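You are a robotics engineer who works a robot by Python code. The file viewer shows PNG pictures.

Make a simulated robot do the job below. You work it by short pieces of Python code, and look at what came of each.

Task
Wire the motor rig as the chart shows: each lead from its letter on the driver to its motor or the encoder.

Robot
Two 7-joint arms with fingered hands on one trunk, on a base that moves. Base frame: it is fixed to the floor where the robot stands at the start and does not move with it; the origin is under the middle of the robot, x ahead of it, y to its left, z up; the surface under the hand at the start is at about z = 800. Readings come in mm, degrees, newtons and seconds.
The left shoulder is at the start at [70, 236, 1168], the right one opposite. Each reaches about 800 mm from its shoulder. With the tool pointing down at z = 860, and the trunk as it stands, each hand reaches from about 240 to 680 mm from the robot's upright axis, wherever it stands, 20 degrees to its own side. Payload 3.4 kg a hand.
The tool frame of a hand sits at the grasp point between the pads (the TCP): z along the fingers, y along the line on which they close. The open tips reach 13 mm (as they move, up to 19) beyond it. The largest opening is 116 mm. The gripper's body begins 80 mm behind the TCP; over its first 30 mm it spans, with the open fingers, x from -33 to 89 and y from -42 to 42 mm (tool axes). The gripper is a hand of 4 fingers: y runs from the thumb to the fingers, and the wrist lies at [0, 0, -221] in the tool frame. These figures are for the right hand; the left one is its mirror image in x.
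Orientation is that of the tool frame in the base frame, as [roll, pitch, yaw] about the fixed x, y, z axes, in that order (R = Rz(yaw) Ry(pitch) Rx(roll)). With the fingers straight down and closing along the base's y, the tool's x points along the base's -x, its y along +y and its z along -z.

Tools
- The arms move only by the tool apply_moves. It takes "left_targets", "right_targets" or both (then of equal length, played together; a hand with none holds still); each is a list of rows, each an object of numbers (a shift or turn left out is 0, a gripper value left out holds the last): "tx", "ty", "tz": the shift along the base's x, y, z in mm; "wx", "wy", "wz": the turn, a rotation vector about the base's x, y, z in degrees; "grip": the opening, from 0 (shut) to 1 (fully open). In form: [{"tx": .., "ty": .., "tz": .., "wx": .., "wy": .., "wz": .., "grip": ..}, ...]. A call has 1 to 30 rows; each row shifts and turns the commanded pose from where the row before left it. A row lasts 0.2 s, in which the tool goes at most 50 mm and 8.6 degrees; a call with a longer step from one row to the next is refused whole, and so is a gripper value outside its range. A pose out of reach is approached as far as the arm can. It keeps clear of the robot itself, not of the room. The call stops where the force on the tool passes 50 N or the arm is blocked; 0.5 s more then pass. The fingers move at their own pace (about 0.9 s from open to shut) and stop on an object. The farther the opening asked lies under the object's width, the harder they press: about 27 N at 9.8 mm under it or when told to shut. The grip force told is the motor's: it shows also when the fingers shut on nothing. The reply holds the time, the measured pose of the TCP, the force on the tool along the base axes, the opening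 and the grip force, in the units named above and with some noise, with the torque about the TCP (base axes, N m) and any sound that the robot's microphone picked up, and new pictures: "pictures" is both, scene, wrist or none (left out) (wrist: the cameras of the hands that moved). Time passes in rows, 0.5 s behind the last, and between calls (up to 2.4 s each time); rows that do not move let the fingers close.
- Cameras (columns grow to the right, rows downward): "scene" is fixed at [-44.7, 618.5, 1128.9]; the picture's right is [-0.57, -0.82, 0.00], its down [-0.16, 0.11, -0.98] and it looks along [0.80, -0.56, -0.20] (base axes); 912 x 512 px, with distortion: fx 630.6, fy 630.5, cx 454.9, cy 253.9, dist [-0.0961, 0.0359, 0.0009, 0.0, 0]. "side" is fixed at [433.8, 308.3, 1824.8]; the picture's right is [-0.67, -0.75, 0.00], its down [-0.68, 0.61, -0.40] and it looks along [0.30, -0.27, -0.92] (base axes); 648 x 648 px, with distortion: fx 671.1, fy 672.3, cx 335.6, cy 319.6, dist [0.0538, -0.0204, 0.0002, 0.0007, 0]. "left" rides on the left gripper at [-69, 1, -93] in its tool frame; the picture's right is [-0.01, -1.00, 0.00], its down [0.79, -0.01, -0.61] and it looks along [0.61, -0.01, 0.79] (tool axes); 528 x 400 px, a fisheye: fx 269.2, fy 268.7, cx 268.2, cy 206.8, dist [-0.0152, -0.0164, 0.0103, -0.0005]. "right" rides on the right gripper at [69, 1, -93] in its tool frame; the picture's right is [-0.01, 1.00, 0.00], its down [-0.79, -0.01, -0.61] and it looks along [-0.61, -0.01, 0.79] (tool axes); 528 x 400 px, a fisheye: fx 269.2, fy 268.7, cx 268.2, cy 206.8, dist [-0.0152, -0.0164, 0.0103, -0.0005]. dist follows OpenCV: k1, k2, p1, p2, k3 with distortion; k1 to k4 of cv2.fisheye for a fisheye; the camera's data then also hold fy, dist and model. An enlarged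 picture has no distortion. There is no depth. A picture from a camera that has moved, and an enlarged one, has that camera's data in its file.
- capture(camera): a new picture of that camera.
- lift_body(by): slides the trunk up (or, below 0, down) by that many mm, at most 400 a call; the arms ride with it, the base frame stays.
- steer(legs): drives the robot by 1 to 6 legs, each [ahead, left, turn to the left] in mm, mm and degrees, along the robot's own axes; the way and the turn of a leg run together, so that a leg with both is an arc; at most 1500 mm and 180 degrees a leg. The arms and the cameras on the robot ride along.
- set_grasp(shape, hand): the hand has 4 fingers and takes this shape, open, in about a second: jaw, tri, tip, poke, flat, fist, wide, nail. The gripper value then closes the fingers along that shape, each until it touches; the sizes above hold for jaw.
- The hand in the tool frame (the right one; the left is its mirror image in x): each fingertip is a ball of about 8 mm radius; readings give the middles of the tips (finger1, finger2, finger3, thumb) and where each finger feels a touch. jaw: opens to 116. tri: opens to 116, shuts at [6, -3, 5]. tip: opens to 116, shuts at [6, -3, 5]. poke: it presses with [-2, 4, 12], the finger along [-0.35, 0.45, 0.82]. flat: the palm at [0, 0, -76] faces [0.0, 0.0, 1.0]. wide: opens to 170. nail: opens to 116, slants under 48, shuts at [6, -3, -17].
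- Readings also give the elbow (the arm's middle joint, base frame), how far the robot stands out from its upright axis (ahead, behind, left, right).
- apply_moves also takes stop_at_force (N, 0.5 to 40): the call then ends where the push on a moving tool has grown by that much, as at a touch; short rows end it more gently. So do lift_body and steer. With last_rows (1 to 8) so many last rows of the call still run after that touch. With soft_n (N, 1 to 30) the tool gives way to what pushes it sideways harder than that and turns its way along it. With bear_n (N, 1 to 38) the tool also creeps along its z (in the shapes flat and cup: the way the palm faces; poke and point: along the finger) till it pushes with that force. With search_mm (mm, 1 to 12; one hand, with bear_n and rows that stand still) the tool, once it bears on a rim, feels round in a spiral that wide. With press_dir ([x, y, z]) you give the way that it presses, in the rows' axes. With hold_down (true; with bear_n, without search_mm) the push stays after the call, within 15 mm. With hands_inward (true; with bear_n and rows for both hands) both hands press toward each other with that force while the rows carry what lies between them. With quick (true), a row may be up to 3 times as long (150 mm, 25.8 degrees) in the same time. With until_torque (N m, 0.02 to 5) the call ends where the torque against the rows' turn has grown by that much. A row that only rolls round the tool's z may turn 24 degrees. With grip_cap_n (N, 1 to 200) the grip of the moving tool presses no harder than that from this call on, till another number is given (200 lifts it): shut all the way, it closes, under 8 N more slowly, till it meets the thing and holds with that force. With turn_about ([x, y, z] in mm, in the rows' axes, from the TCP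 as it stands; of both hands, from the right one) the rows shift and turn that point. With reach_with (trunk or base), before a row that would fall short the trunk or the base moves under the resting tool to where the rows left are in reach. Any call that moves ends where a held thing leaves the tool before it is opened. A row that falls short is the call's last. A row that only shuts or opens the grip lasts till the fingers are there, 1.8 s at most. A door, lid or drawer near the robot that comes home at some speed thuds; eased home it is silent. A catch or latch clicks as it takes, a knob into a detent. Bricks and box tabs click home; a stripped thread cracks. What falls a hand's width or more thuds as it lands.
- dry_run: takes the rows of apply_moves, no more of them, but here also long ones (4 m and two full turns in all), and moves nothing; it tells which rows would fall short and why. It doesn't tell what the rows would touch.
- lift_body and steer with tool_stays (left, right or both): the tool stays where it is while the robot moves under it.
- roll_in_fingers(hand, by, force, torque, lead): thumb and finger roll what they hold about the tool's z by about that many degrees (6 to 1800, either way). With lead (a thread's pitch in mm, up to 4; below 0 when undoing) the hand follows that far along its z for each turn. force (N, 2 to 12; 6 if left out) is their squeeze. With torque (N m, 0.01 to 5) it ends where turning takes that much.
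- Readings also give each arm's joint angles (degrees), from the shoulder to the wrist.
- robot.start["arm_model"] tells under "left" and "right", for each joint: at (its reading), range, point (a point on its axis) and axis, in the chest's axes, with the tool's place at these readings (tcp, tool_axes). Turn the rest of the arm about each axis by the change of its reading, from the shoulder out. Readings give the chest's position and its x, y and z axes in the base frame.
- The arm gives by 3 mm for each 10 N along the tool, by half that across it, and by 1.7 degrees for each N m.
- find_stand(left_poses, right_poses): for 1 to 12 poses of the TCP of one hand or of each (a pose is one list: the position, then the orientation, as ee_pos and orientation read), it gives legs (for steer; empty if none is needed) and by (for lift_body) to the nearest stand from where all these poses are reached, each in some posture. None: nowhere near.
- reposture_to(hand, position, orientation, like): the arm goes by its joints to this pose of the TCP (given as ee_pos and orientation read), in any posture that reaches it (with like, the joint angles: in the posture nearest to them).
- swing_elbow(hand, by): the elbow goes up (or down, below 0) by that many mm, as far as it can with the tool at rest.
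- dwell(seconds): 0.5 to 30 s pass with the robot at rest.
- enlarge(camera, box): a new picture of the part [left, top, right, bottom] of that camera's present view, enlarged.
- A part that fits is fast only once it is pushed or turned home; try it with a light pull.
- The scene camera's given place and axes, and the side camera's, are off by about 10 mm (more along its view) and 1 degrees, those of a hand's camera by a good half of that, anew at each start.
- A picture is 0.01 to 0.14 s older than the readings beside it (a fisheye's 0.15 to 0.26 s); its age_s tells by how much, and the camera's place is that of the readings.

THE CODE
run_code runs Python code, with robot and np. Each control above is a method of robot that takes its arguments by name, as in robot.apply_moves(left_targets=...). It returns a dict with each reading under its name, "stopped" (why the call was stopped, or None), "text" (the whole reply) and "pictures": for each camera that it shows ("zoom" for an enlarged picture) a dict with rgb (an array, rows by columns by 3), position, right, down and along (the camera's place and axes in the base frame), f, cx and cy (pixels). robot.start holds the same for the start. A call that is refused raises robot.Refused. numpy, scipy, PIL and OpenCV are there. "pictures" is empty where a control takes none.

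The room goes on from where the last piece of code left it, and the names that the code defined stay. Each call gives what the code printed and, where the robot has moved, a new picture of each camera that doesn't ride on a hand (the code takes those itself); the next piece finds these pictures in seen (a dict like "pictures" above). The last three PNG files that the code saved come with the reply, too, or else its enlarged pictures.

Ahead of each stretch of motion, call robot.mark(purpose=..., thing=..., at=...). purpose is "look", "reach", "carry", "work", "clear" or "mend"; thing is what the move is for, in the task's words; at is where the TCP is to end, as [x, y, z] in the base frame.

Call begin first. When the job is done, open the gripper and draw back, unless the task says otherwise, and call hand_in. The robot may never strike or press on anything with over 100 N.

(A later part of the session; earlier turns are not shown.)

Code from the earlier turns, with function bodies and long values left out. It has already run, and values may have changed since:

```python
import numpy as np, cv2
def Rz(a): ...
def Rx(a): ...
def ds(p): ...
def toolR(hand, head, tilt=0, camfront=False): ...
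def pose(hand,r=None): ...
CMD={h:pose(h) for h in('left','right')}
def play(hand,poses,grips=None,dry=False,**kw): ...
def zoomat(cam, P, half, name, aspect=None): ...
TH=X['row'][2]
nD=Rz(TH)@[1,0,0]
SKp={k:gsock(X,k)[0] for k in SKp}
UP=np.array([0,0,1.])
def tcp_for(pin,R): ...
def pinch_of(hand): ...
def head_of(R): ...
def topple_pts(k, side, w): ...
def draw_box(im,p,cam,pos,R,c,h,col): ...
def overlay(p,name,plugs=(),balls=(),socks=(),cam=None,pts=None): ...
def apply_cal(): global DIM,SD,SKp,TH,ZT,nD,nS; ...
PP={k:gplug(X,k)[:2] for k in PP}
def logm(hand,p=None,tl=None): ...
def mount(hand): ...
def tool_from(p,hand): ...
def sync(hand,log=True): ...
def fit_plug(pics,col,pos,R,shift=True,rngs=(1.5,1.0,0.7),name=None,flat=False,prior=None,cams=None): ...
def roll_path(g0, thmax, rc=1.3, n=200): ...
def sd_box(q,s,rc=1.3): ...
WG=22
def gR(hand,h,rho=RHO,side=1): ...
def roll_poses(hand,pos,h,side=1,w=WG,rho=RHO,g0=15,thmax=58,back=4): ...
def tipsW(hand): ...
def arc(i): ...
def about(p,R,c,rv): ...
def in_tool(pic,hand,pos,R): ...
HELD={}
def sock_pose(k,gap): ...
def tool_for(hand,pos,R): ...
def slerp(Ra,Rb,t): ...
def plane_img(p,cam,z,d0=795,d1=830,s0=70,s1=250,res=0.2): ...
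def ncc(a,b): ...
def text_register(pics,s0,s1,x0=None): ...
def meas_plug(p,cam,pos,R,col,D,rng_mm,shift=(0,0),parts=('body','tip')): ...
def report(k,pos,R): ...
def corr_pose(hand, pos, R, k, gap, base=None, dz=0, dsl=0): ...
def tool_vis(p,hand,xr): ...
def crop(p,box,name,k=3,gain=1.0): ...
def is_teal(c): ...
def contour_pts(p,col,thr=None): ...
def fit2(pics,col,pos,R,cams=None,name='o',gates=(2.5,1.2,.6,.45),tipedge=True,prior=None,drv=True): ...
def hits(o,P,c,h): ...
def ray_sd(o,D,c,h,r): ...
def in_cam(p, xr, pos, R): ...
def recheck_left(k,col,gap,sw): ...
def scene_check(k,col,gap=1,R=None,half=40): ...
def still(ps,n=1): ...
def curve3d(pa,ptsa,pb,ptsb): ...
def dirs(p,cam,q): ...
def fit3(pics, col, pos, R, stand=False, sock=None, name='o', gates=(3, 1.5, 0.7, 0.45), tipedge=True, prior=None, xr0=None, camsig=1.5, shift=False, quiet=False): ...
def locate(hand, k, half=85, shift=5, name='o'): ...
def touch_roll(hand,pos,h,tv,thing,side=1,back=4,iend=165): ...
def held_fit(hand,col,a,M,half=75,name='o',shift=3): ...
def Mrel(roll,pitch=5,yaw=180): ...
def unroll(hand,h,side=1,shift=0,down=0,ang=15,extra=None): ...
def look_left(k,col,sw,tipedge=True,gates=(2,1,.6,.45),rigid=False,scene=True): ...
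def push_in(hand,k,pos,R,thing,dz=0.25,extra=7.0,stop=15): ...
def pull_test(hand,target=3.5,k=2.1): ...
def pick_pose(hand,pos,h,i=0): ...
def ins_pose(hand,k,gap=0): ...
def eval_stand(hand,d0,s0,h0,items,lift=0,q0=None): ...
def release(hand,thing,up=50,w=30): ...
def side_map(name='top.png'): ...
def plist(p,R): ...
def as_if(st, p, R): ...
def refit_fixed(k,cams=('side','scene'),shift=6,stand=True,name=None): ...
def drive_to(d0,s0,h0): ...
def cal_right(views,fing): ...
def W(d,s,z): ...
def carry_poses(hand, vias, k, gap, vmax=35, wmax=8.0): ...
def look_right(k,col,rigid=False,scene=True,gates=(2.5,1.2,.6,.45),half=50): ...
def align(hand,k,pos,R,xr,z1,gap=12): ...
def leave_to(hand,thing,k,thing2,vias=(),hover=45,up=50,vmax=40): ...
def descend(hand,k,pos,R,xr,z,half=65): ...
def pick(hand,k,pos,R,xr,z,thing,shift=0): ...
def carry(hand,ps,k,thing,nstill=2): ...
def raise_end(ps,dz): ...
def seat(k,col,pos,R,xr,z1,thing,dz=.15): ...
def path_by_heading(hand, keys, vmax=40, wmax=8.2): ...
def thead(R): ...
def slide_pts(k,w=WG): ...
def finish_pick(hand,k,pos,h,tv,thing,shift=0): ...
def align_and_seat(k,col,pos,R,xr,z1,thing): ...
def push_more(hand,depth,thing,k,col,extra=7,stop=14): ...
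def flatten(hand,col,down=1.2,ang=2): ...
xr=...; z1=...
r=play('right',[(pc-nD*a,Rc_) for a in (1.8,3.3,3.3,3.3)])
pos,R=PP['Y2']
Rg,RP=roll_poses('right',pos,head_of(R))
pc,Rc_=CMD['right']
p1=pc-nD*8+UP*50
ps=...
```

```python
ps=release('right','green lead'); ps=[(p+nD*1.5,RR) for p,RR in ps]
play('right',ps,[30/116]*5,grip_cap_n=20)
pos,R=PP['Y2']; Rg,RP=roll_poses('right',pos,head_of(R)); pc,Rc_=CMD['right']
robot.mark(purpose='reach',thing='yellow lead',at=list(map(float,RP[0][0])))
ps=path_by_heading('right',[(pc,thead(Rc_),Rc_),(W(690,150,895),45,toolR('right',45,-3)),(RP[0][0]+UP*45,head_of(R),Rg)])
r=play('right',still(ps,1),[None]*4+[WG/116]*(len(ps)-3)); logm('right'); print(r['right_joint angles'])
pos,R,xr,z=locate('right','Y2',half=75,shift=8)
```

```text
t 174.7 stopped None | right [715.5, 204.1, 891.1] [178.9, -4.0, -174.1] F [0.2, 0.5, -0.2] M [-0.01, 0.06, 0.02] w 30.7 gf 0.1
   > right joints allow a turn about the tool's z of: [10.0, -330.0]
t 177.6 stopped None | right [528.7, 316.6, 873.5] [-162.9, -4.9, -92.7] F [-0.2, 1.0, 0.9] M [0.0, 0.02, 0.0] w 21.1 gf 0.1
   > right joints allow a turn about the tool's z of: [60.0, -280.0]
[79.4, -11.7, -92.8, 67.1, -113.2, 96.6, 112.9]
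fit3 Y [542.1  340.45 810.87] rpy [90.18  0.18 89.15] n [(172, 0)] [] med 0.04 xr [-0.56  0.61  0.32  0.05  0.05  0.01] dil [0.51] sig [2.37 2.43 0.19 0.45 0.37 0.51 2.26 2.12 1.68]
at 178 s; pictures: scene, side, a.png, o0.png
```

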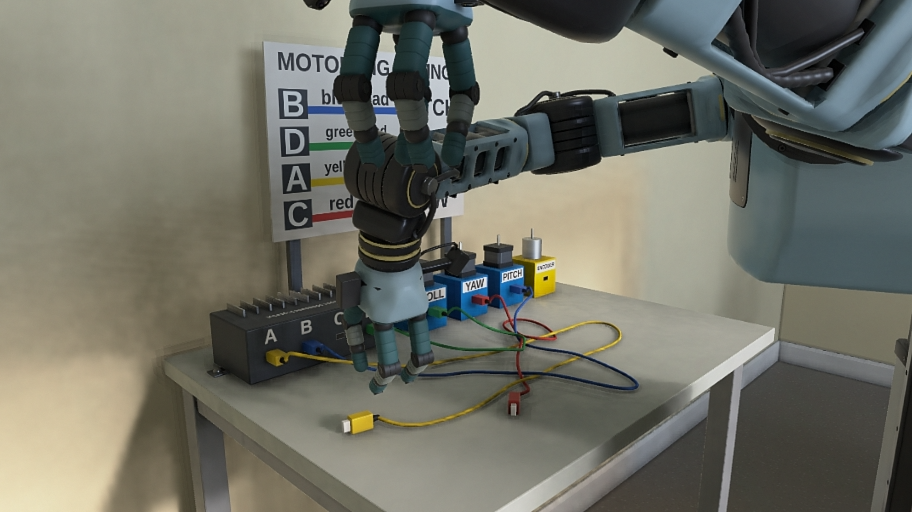

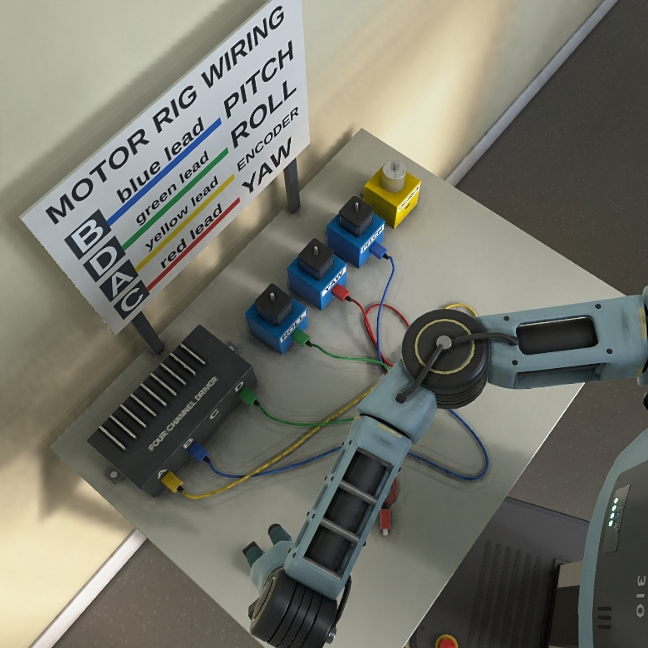

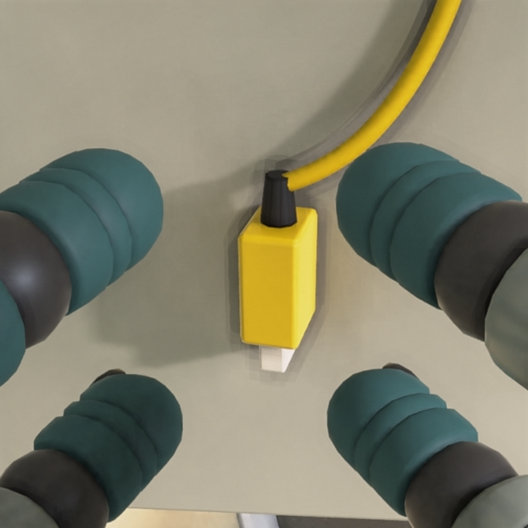

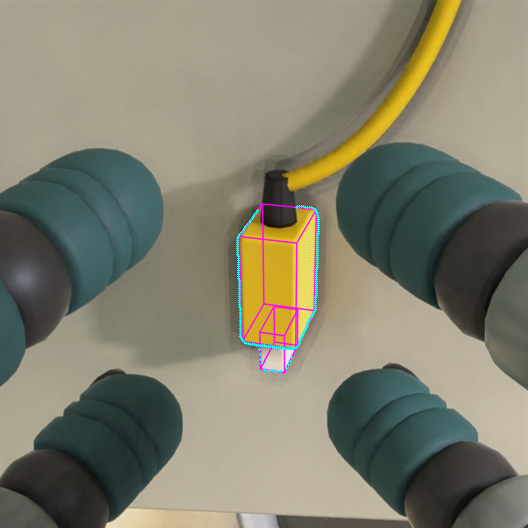

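```python
res=pick('right','Y2',pos,R,xr,z,'yellow lead',shift=0); print(res)
```

```text
t 178.9 stopped None | right [529.1, 317.0, 828.6] [-163.1, -5.1, -92.4] F [-0.1, -0.1, -0.6] M [0.01, 0.01, -0.02] w 21.1 gf 0.1
   > left_mean force: [0.29, 0.09, 0.68]
   > right_mean force: [0.0, 0.36, -0.22]
   > right joints allow a turn about the tool's z of: [60.0, -280.0]
fit3 Y [542.71 339.9  810.87] rpy [90.25  0.38 87.95] n [(198, 0)] [] med 0.05 xr [-0.21  1.75 -2.02  0.1   0.06  0.01] dil [1.26] sig [2.32 2.57 0.19 0.42 0.43 0.53 2.22 2.25 1.81]
to start of roll (fwd,left,up) [ 0.9  -0.68 -1.9 ]
t 180.5 stopped stopped in row 5 (right hand): the force on the tool changed by as much as was asked; the commanded pose now lies on the row's line, as far along as the tool got | right [529.9, 319.0, 826.0] [-162.8, -4.6, -93.3] F [1.0, 0.4, 0.4] M [0.01, -0.03, 0.02] w 21.2 gf 0.0
   > right_touch: [-, -, [-19.3, -16.8, 12.1], -]
   > right joints allow a turn about the tool's z of: [60.0, -280.0]
   > stopped in row 5 (right hand): the force on the tool changed by as much as was asked; the commanded pose now lies on the row's line, as far along as the tool got
t 182.6 stopped None | right [545.5, 319.1, 820.2] [-162.8, -4.6, -93.3] F [-1.3, -0.1, 0.2] M [0.0, 0.03, 0.06] w 14.1 gf 3.0
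   > right_touch: [-, [-18.9, 7.6, 6.1], [-18.5, -12.2, 6.9], -]
   > right joints allow a turn about the tool's z of: [70.0, -280.0]
[[17.7, 12.9, 2.7], [-18.5, 14.3, 4.2], [-19.1, -18.1, 4.8], [18.5, -9.7, 3.1]]
fit3 Y [550.94 340.32 813.27] rpy [139.98  -0.42  94.26] n [(216, 0)] [] med 0.04 xr [ 0.  0.  0. -0. -0. -0.] dil [0.04] sig [0.65 0.84 0.97 0.75 1.07 0.49 0.02 0.02 0.02]
held [-21.66  -3.13   5.95] [-23.48   7.11 174.25]
t 184.6 stopped None | right [546.7, 320.0, 816.0] [-178.0, -4.6, -92.3] F [0.1, 1.2, 2.7] M [0.02, 0.0, -0.01] w 12.9 gf 2.6
   > right_touch: [-, [-19.1, 7.4, 3.1], [-18.3, -12.5, 6.4], -]
   > right joints allow a turn about the tool's z of: [70.0, -270.0]
fit3 Y [550.62 340.17 810.86] rpy [166.78  -1.91  94.32] n [(234, 0)] [] med 0.03 xr [ 0. -0. -0. -0.  0. -0.] dil [-0.12] sig [0.59 0.89 1.07 0.65 1.07 0.38 0.02 0.02 0.02]
held [-21.32  -3.1    4.17] [-11.74   6.87 173.64]
(array([-21.32,  -3.1 ,   4.17]), array([[-0.99, -0.08, -0.14],
       [ 0.11, -0.98, -0.19],
       [-0.12, -0.2 ,  0.97]]))
at 185 s; pictures: scene, side, p0.png, a.png, o0.png
```

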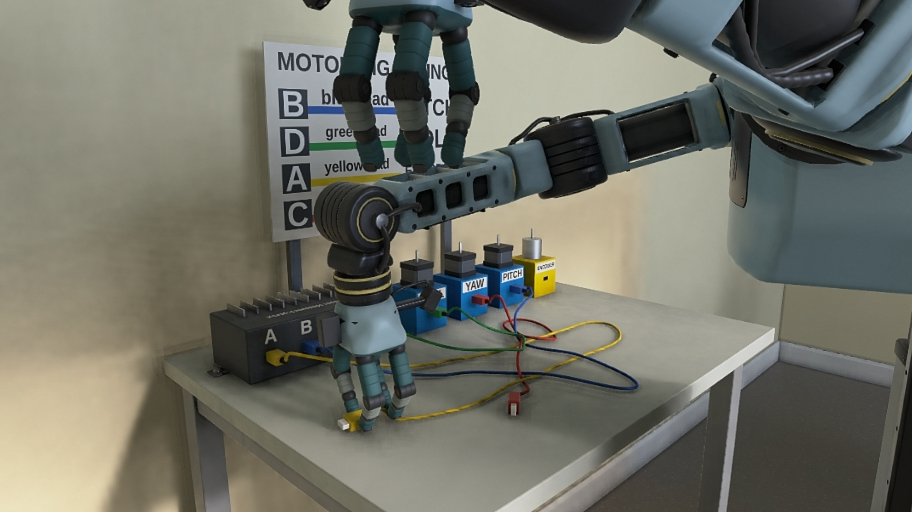

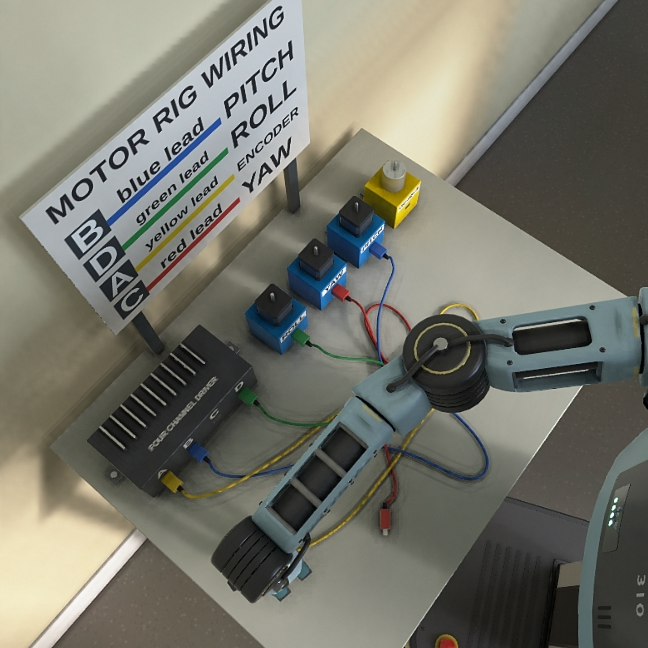

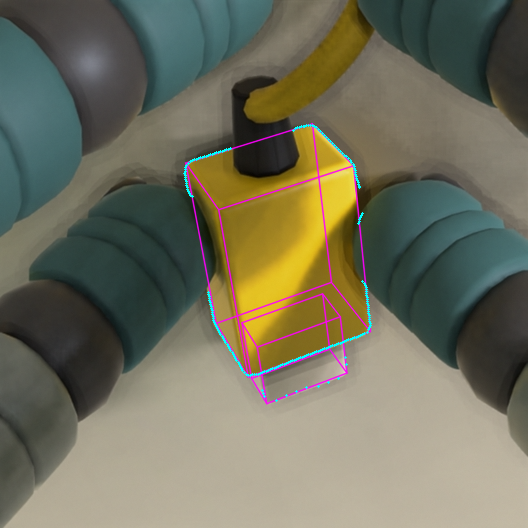

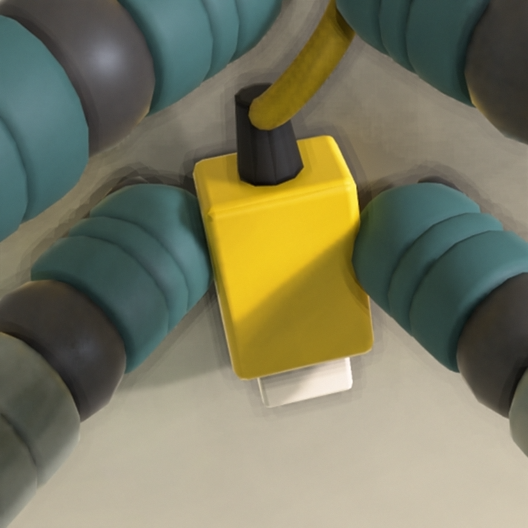

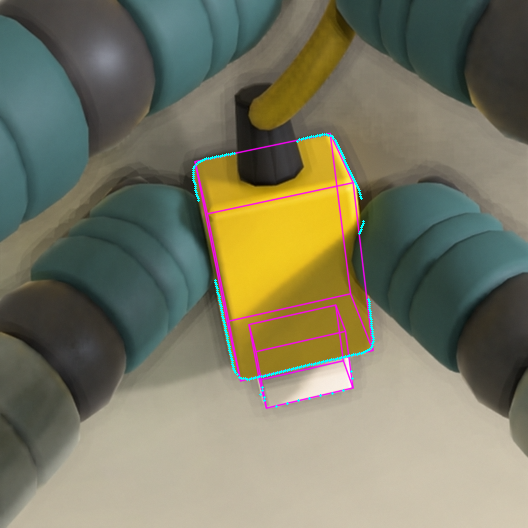

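```python
HELD['right']=(HELD['right'][0],slerp(HELD['right'][1],Mrel(-2,6,179),.5))
vias=[(606,222,868,78),(640,70,925,55),(690,-140,925,25),(722,-305,875,5)]
ps=raise_end(carry_poses('right',vias,'ENC',20),2); print(len(ps))
for p,RR in ps: print(ds(p).round(),round(thead(RR)-TH))
_=play('right',ps,dry=True)
```

```text
22
[592. 220. 823.] 78
[593. 218. 842.] 77
[597. 204. 873.] 74
[602. 179. 895.] 70
[608. 149. 910.] 65
[613. 118. 922.] 61
[619.  86. 929.] 56
[625.  53. 932.] 51
[632.  19. 933.] 46
[640. -14. 933.] 41
[647. -46. 933.] 36
[655. -79. 933.] 31
[ 663. -112.  933.] 26
[ 670. -145.  934.] 22
[ 676. -179.  931.] 18
[ 681. -211.  923.] 13
[ 686. -243.  913.] 10
[ 692. -273.  900.] 6
[ 701. -302.  884.] 2
[ 716. -326.  866.] -1
[ 728. -338.  852.] -2
[ 734. -343.  845.] -3
every row is in reach
right fingertips at the last pose, as now bent (base frame): [[761.0, -204.0, 843.0], [798.0, -196.0, 838.0], [802.0, -227.0, 833.0], [764.0, -224.0, 840.0]]
at 185 s; pictures: scene, side
```

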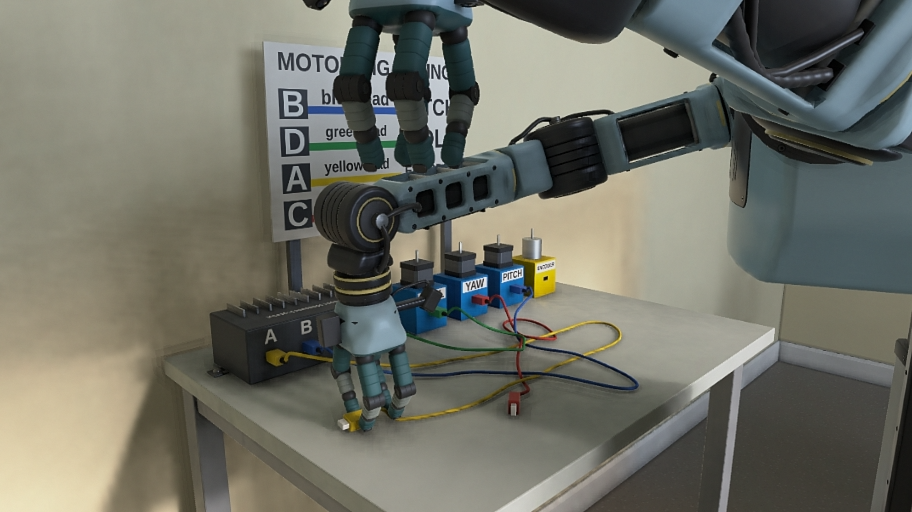

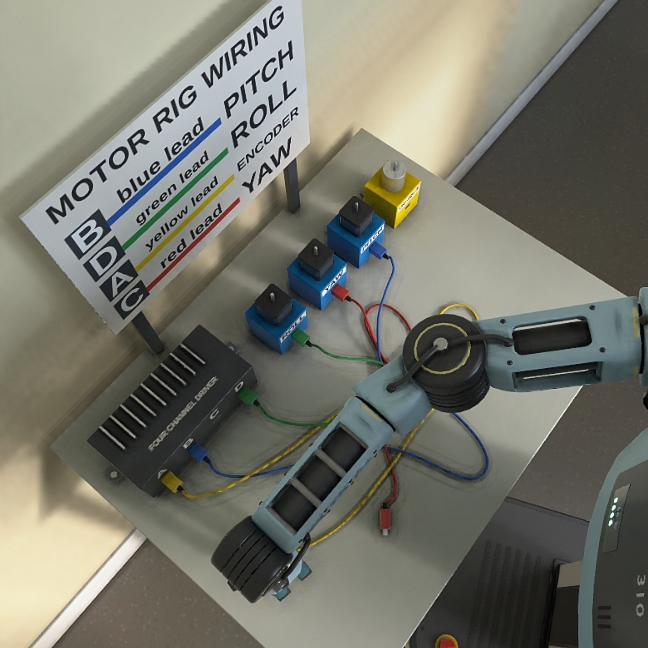

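```python
r=carry('right',ps,'ENC','yellow lead')
if not r['stopped']: pos,R,xr,z1=look_right('ENC','Y')
```

```text
t 190.8 stopped None | right [781.7, -211.9, 841.9] [173.4, -6.6, -173.2] F [0.0, 0.0, -0.7] M [-0.01, 0.02, -0.01] w 10.7 gf 18.1
   > left_mean force: [0.01, -0.2, 0.05]
   > right_mean force: [0.37, 0.31, -0.25]
   > right_touch: [-, [-19.1, 5.9, 3.0], [-18.0, -11.9, 5.1], -]
   > right joints allow a turn about the tool's z of: [50.0, -280.0]
[[18.7, 5.6, 1.2], [-18.3, 10.9, 2.8], [-19.6, -17.2, 4.1], [18.6, -5.1, 1.1]] [56.2, 86.2, -72.1, 87.9, -82.5, 77.2, 114.7]
fit3 Y [ 808.11 -212.45  834.96] rpy [-175.59    0.8    10.36] n [(154, 0), (61, 0)] [22] med 0.04 xr [-1.75  3.79  2.99  0.06 -0.04 -0.03] dil [ 0.23 -0.  ] sig [0.13 0.12 0.11 0.55 0.3  0.34 0.64 0.58 0.54]
socket ENC tip off d,s,z [-6.13 -0.   -1.24] roll,pitch,yaw [4.41 0.8  0.58]
held [-22.    -2.79   3.95] [ -2.69   5.38 175.77]
at 191 s; pictures: scene, side, w3.png, o0.png, o1.png
```

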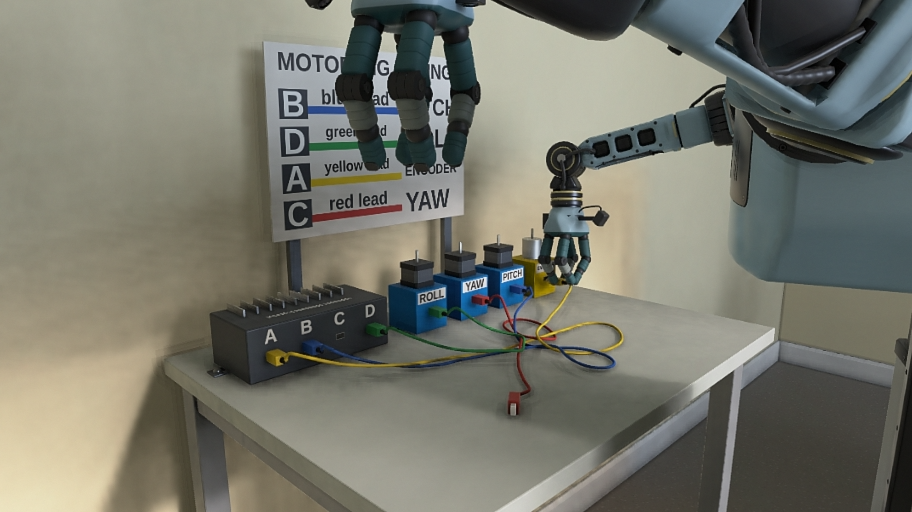

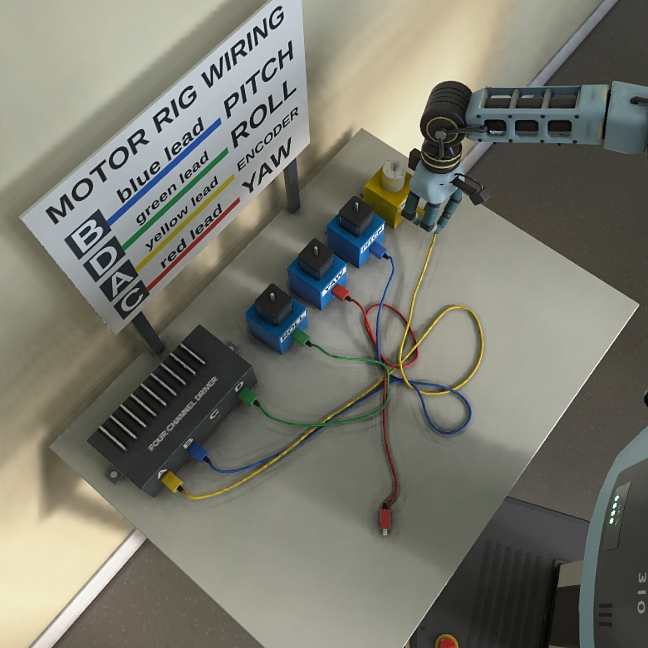

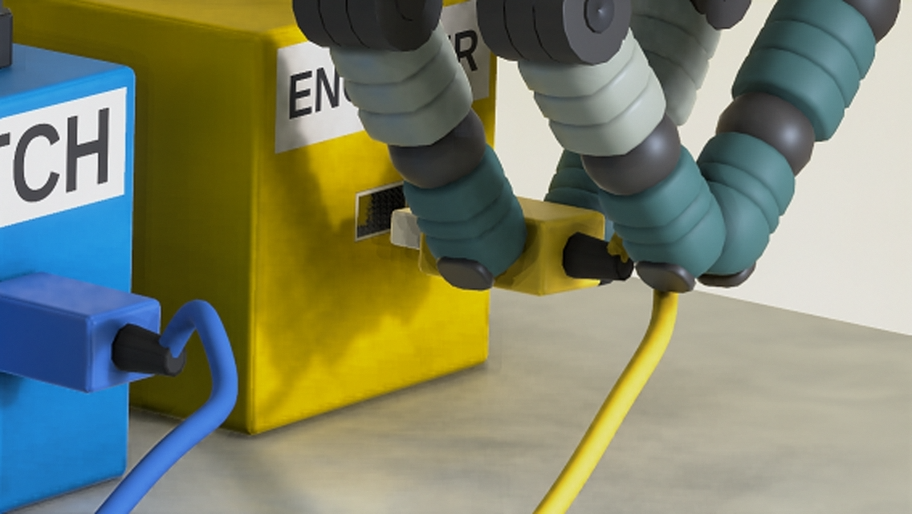

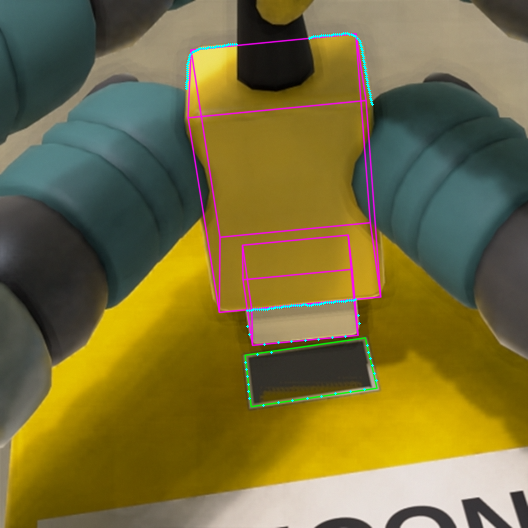

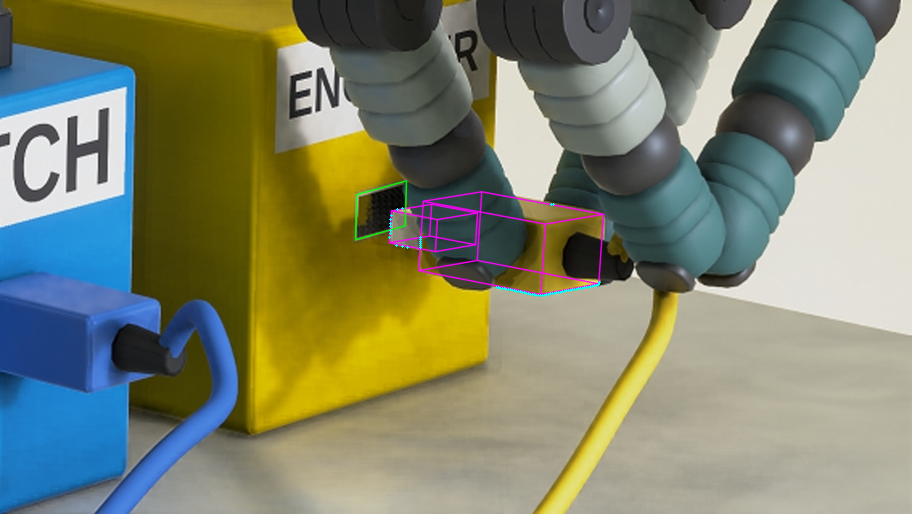

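```python
align_and_seat('ENC','Y',pos,R,xr,z1,'yellow lead')
```

```text
socket ENC tip off d,s,z [-6.13 -0.   -1.24] roll,pitch,yaw [4.41 0.8  0.58]
t 191.6 stopped None | right [783.7, -211.4, 842.2] [177.6, -5.8, -174.3] F [0.5, 0.4, 0.3] M [0.01, 0.02, 0.03] w 10.7 gf 17.8
   > left_mean force: [-0.17, -0.09, 0.02]
   > right_mean force: [0.41, -0.01, -0.22]
   > right_touch: [-, [-19.0, 5.9, 3.1], [-17.4, -12.5, 4.6], -]
   > right joints allow a turn about the tool's z of: [50.0, -290.0]
fit3 Y [ 809.92 -211.75  835.87] rpy [-179.7    -0.05    9.75] n [(155, 0), (68, 0)] [18] med 0.05 xr [-1.65  1.49  3.09  0.3  -0.12 -0.02] dil [ 0.29 -0.61] sig [0.14 0.12 0.08 0.42 0.3  0.31 0.71 0.86 0.29]
socket ENC tip off d,s,z [-4.23  0.16 -0.01] roll,pitch,yaw [ 0.3  -0.05 -0.03]
held [-22.07  -2.75   3.94] [ -2.46   5.42 175.89]
socket ENC tip off d,s,z [-4.23  0.16 -0.01] roll,pitch,yaw [ 0.3  -0.05 -0.03]
socket ENC tip off d,s,z [-4.23  0.16 -0.01] roll,pitch,yaw [ 0.3  -0.05 -0.03]
t 195.0 stopped None | right [797.6, -208.6, 842.9] [178.1, -5.9, -174.4] F [-12.5, -3.1, -0.1] M [-0.06, 0.09, -0.08] w 10.4 gf 18.0
   > right_touch: [-, [-19.2, 5.7, 2.6], [-17.9, -12.3, 4.4], -]
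   > right joints allow a turn about the tool's z of: [50.0, -290.0]
   > heard: snap
t 196.1 stopped None | right [796.4, -208.8, 843.6] [178.0, -5.6, -174.3] F [2.7, -0.4, -0.5] M [-0.01, 0.01, -0.04] w 10.3 gf 18.0
   > left_mean force: [0.02, 0.04, 0.09]
   > right_mean force: [0.77, -0.48, -0.52]
   > right_touch: [-, [-19.3, 6.2, 2.8], [-18.4, -12.1, 5.2], -]
   > right joints allow a turn about the tool's z of: [50.0, -290.0]
pull 2.6 N
fit2 Y [ 822.37 -209.77  836.35] rpy [-179.89    0.05    9.74] n [(25, 0)] med 0.05 dil [-0.1] sig [0.44 0.18 0.19 0.62 0.62 0.63]
socket ENC tip off d,s,z [ 8.38 -0.02  0.43] roll,pitch,yaw [ 0.11  0.05 -0.04]
at 196 s; pictures: scene, side, w3.png, o0.png, a.png
```

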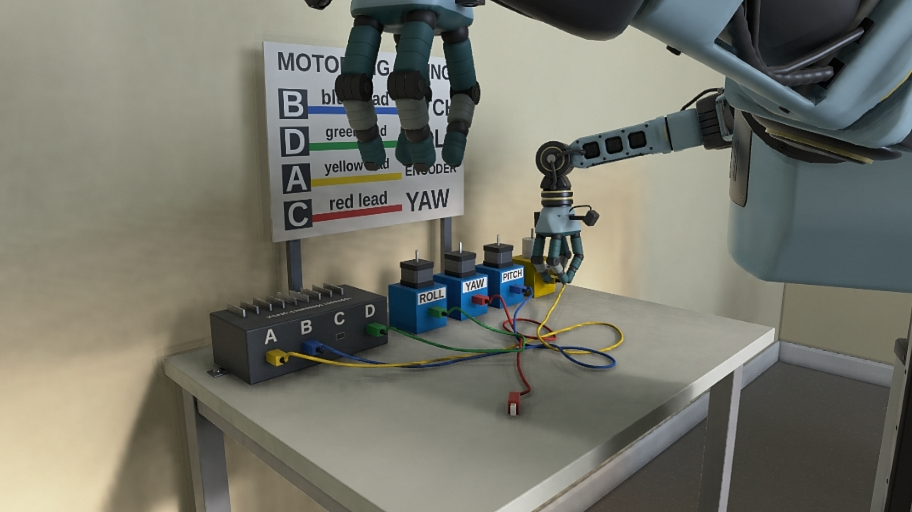

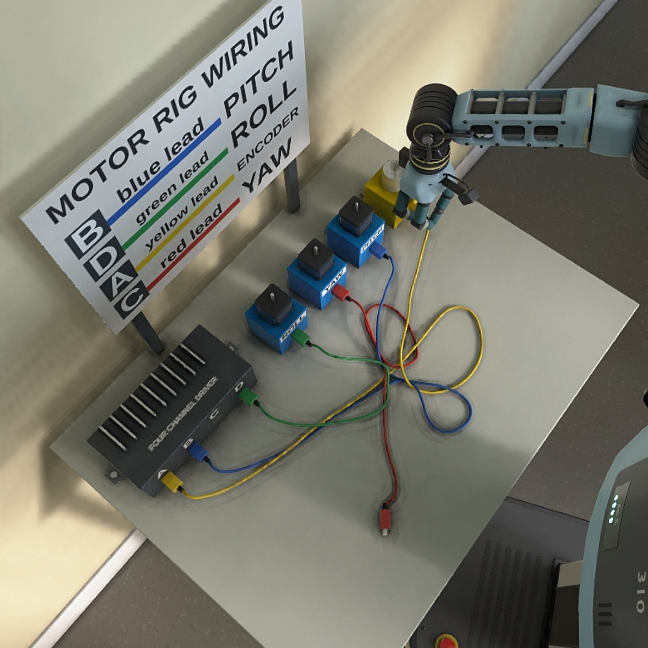

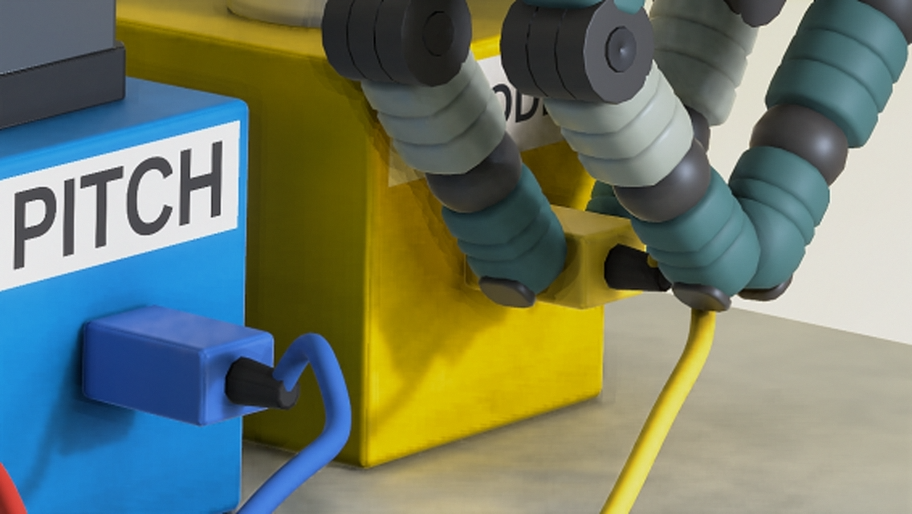

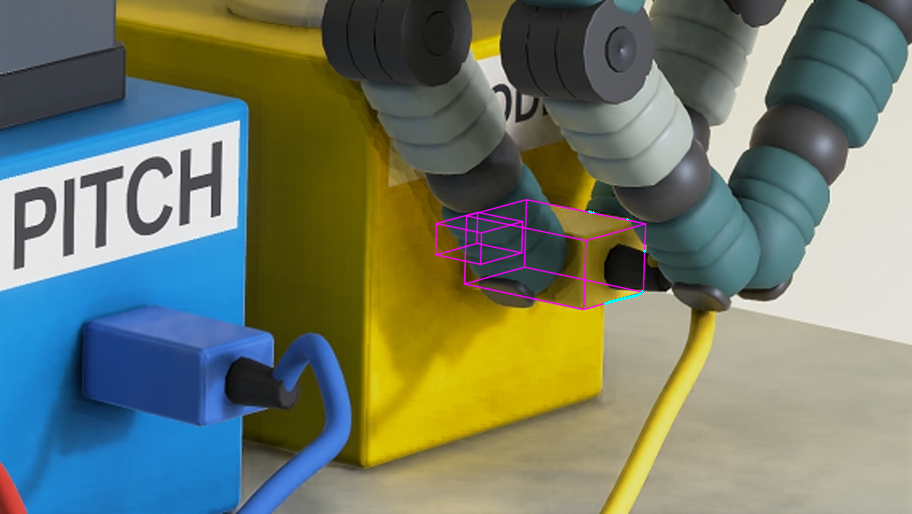

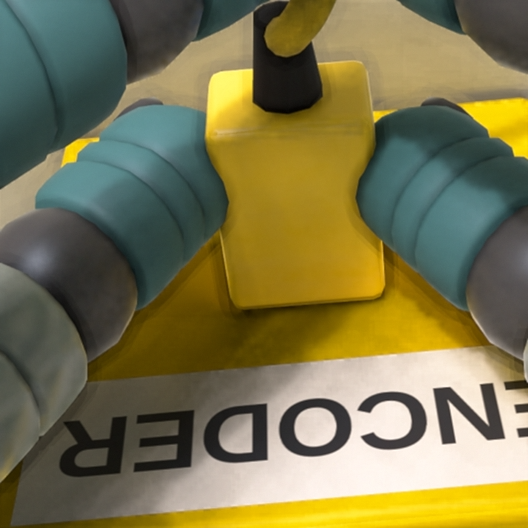

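```python
PP['R1']=(W(503,90,810.9),Rz(130+TH)@Rx(90))
refit_fixed('R1',shift=10,name='o'); side_map()
print(PP['R1'])
```

```text
fit3 R [482.4  172.07 810.85] rpy [ 89.98   0.1  136.49] n [(192, 19), (300, 141)] [] med 0.06 xr [ 0. -0.  0.  0. -0. -0.] dil [ 0.2  -0.16] sig [0.05 0.05 0.06 0.24 0.14 0.21 3.   3.   3.  ]
R1 moved [ 2.01 -2.09 -0.05] [504.62  87.6  810.85] 126.7034464077476
(array([482.4 , 172.07, 810.85]), array([[-0.73, -0.  ,  0.69],
       [ 0.69,  0.  ,  0.73],
       [-0.  ,  1.  ,  0.  ]]))
at 196 s; pictures: o0.png, o1.png, top.png
```

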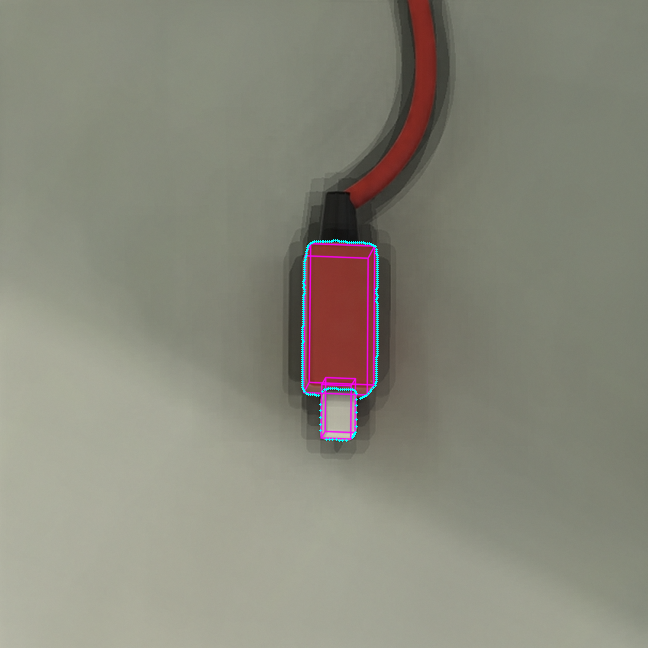

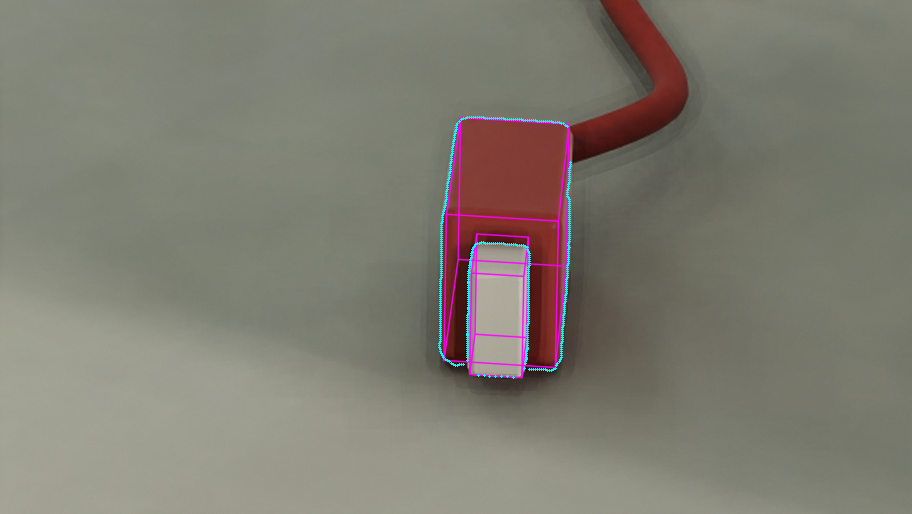

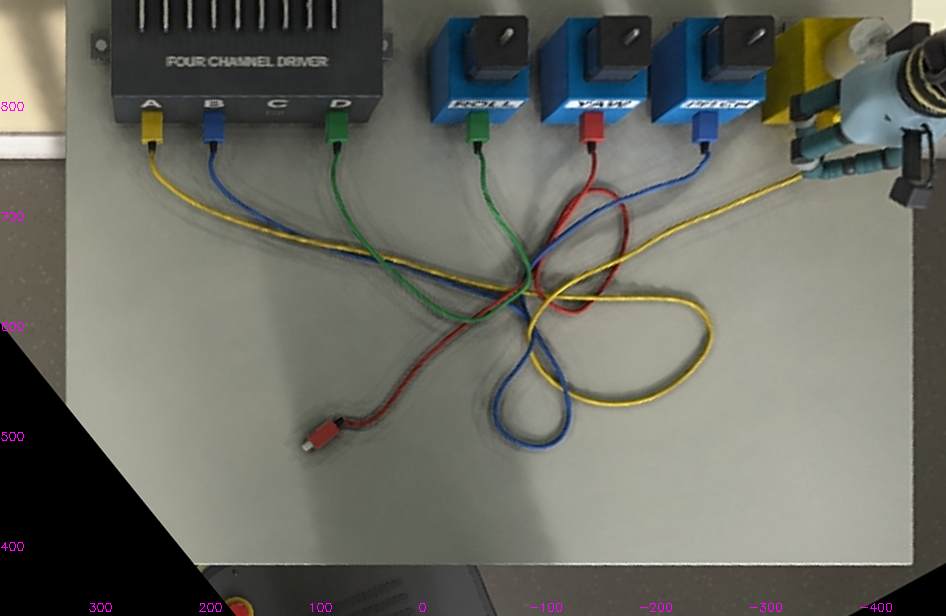

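```python
pos,R=PP['R1']; Rg,RP=roll_poses('right',pos,head_of(R)); print(ds(RP[0][0]),thead(Rg),head_of(R))
pc,Rc_=CMD['right']; p1=pc-nD*8+UP*50
ps=path_by_heading('right',[(p1,thead(Rc_),Rc_),(W(640,-130,905),70,toolR('right',70,-3)),(RP[0][0]+UP*45,head_of(R),Rg)])
print(len(ps)); 
for p,RR in ps: print(ds(p).round(),round(thead(RR)))
HELD_keep=HELD['right']
pe,Re=tool_for('right',*sock_pose('C',0))
_=play('right',[(p1,Rc_)]+ps+[(RP[0][0],Rg),(RP[-1][0],Rg),(W(580,125,870),toolR('right',80,-3)),(W(680,134,860),toolR('right',25,-3)),(pe,Re),(pe+nD*8,Re)],dry=True)
```

```text
[508.18  62.14 827.94] 135.02120778146488 136.48646902472817
18
[ 738. -326.  894.] 11
[ 726. -299.  898.] 18
[ 714. -272.  900.] 26
[ 702. -246.  902.] 34
[ 689. -220.  903.] 42
[ 676. -195.  904.] 50
[ 662. -170.  905.] 57
[ 649. -145.  905.] 65
[ 635. -121.  905.] 73
[620. -97. 904.] 81
[606. -74. 902.] 88
[591. -51. 899.] 96
[576. -29. 896.] 103
[561.  -8. 892.] 111
[546.  14. 887.] 118
[530.  34. 881.] 125
[515.  54. 875.] 132
[508.  62. 873.] 135
every row is in reach
right fingertips at the last pose, as now bent (base frame): [[702.0, 270.0, 844.0], [738.0, 278.0, 838.0], [741.0, 251.0, 835.0], [704.0, 259.0, 844.0]]
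at 196 s; pictures: scene, side
```

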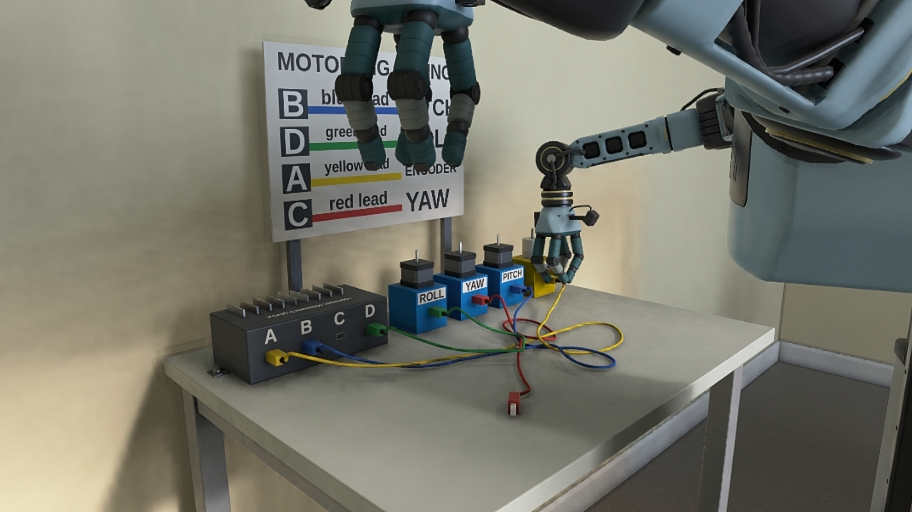

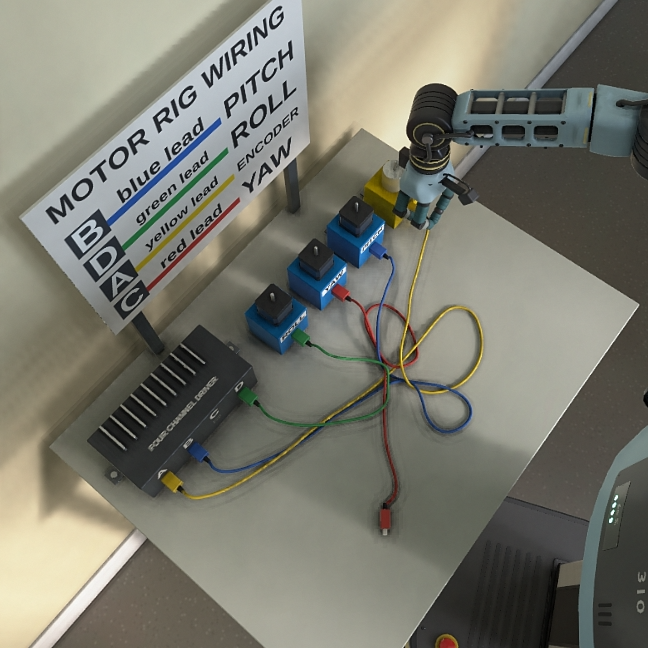

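```python
ps=release('right','yellow lead'); r=play('right',ps,[30/116]*5,grip_cap_n=20)
ok=not r['stopped'] and np.linalg.norm(r['right_force'])<2.5 and 'right_touch' not in r['text']
_=zoomat('scene',SKp['ENC']-nD*30+UP*15,70,'w3')
if ok:
    pos,R=PP['R1']; Rg,RP=roll_poses('right',pos,head_of(R)); pc,Rc_=CMD['right']
    robot.mark(purpose='reach',thing='red lead',at=list(map(float,RP[0][0])))
    ps=path_by_heading('right',[(pc,thead(Rc_),Rc_),(W(640,-130,905),70,toolR('right',70,-3)),(RP[0][0]+UP*45,head_of(R),Rg)])
    r=play('right',still(ps,1),[None]*4+[WG/116]*(len(ps)-3)); logm('right'); print(r['right_joint angles'])
    pos,R,xr,z=locate('right','R1',half=75,shift=8)
```

```text
t 197.7 stopped None | right [788.5, -209.9, 892.1] [178.1, -5.6, -174.3] F [0.1, 0.2, 0.1] M [-0.01, -0.04, -0.04] w 31.7 gf 0.1
   > right joints allow a turn about the tool's z of: [50.0, -290.0]
t 201.8 stopped None | right [483.8, 149.3, 873.9] [-162.7, -4.9, -45.0] F [0.3, -0.4, 0.5] M [0.01, 0.02, 0.02] w 21.2 gf 0.0
   > right joints allow a turn about the tool's z of: [100.0, -280.0]
[69.8, 25.8, -91.8, 131.0, -128.3, 98.8, 88.8]
fit3 R [482.27 172.12 810.88] rpy [ 90.24   0.01 136.28] n [(169, 0)] [] med 0.05 xr [ 0.42 -0.89  1.27 -0.01  0.03  0.02] dil [-0.] sig [2.3  2.31 0.19 0.42 0.36 0.5  2.17 2.05 1.64]
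at 202 s; pictures: scene, side, w3.png, a.png, o0.png
```

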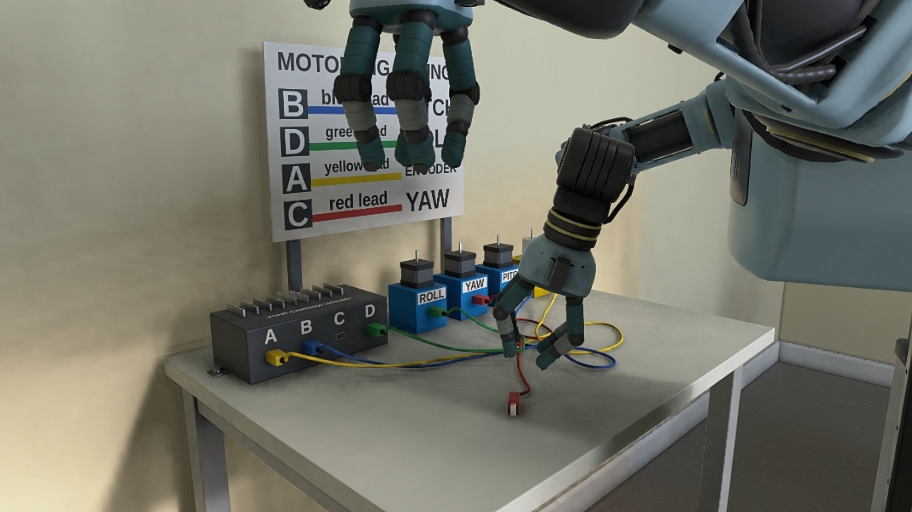

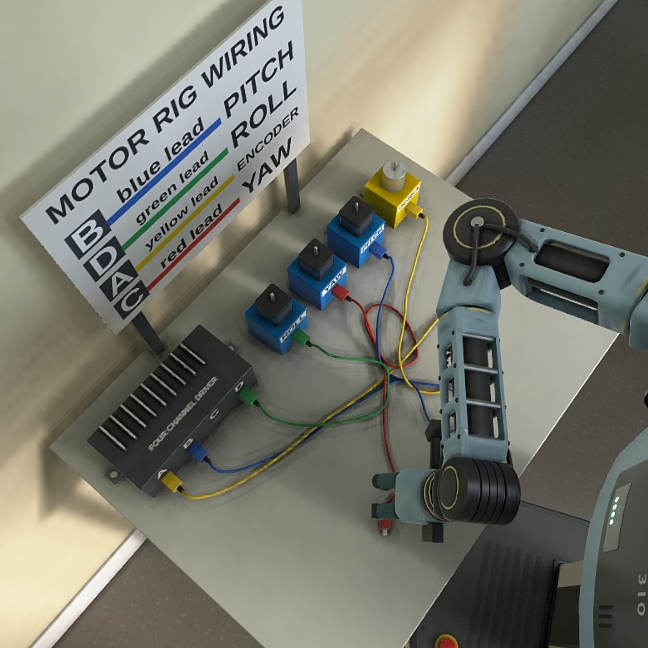

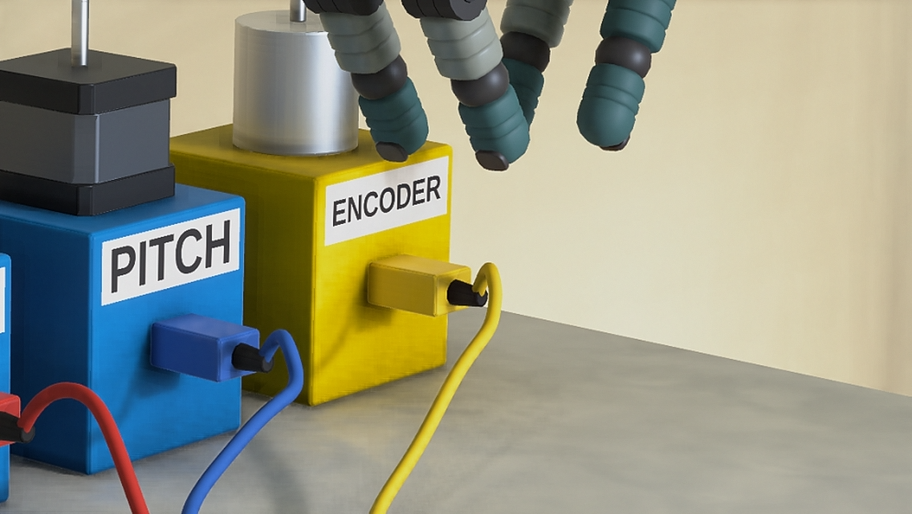

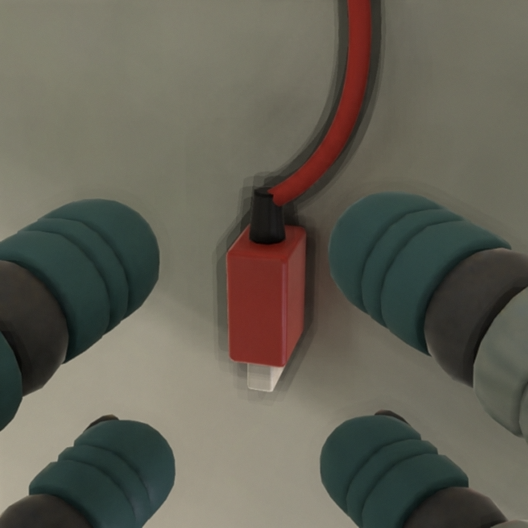

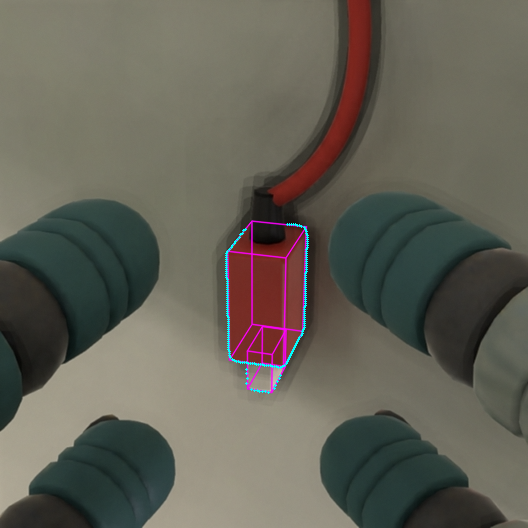

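```python
res=pick('right','R1',pos,R,xr,z,'red lead',shift=0); print(res)
```

```text
t 203.9 stopped None | right [490.1, 147.0, 831.2] [-163.3, -5.0, -45.0] F [-0.5, 0.5, 0.0] M [0.0, -0.04, 0.01] w 21.2 gf 0.1
   > left_mean force: [0.15, 0.28, -0.04]
   > right_mean force: [-0.36, 0.15, -0.08]
   > right joints allow a turn about the tool's z of: [110.0, -290.0]
fit3 R [481.72 170.92 810.87] rpy [ 90.28   0.01 136.24] n [(204, 0)] [] med 0.04 xr [-0.78 -0.    0.47  0.    0.06  0.03] dil [-0.08] sig [2.31 2.48 0.19 0.4  0.37 0.47 2.32 2.03 1.59]
to start of roll (fwd,left,up) [-0.14  0.3  -2.04]
t 205.9 stopped stopped in row 7 (right hand): the force on the tool changed by as much as was asked; the commanded pose now lies on the row's line, as far along as the tool got | right [490.2, 145.0, 825.9] [-163.0, -4.6, -45.4] F [0.1, 0.3, 0.4] M [0.0, 0.0, 0.01] w 21.0 gf 0.2
   > right_touch: [-, -, [-19.6, -17.4, 11.7], -]
   > right joints allow a turn about the tool's z of: [110.0, -300.0]
   > stopped in row 7 (right hand): the force on the tool changed by as much as was asked; the commanded pose now lies on the row's line, as far along as the tool got
t 208.3 stopped None | right [501.0, 155.0, 820.5] [-163.0, -4.6, -45.4] F [0.1, 0.0, 1.1] M [0.01, 0.03, 0.0] w 12.7 gf 3.2
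   > right_touch: [-, [-19.7, 9.4, 6.0], [-19.3, -12.1, 8.9], -]
   > right joints allow a turn about the tool's z of: [110.0, -290.0]
[[18.5, 9.4, 3.2], [-19.5, 14.3, 4.0], [-19.4, -18.3, 5.7], [17.8, -11.8, 3.2]]
fit3 R [485.72 175.66 813.27] rpy [132.59   0.2  136.  ] n [(198, 0)] [] med 0.02 xr [-0.  0.  0.  0.  0.  0.] dil [0.14] sig [0.67 0.87 0.99 0.75 0.75 0.6  0.02 0.02 0.02]
held [-25.23  -2.26   5.78] [-30.32   4.52 179.91]
t 210.7 stopped None | right [499.2, 156.9, 816.7] [-178.2, -4.7, -44.3] F [0.2, 0.5, 2.4] M [0.0, 0.07, -0.04] w 9.7 gf 0.0
   > right_touch: [-, [-19.5, 12.2, 7.0], [-18.6, -8.9, 7.0], -]
   > right joints allow a turn about the tool's z of: [110.0, -250.0]
fit3 R [483.76 175.34 811.62] rpy [165.5   -0.11 135.85] n [(207, 0)] [] med 0.05 xr [ 0.  0.  0.  0. -0. -0.] dil [-0.45] sig [0.88 0.88 1.3  0.76 1.07 0.55 0.02 0.02 0.02]
held [-24.46  -0.09   3.66] [-12.64   4.81 179.9 ]
(array([-24.46,  -0.09,   3.66]), array([[-1.  ,  0.02, -0.08],
       [ 0.  , -0.98, -0.22],
       [-0.08, -0.22,  0.97]]))
at 211 s; pictures: scene, side, p0.png, a.png, o0.png
```

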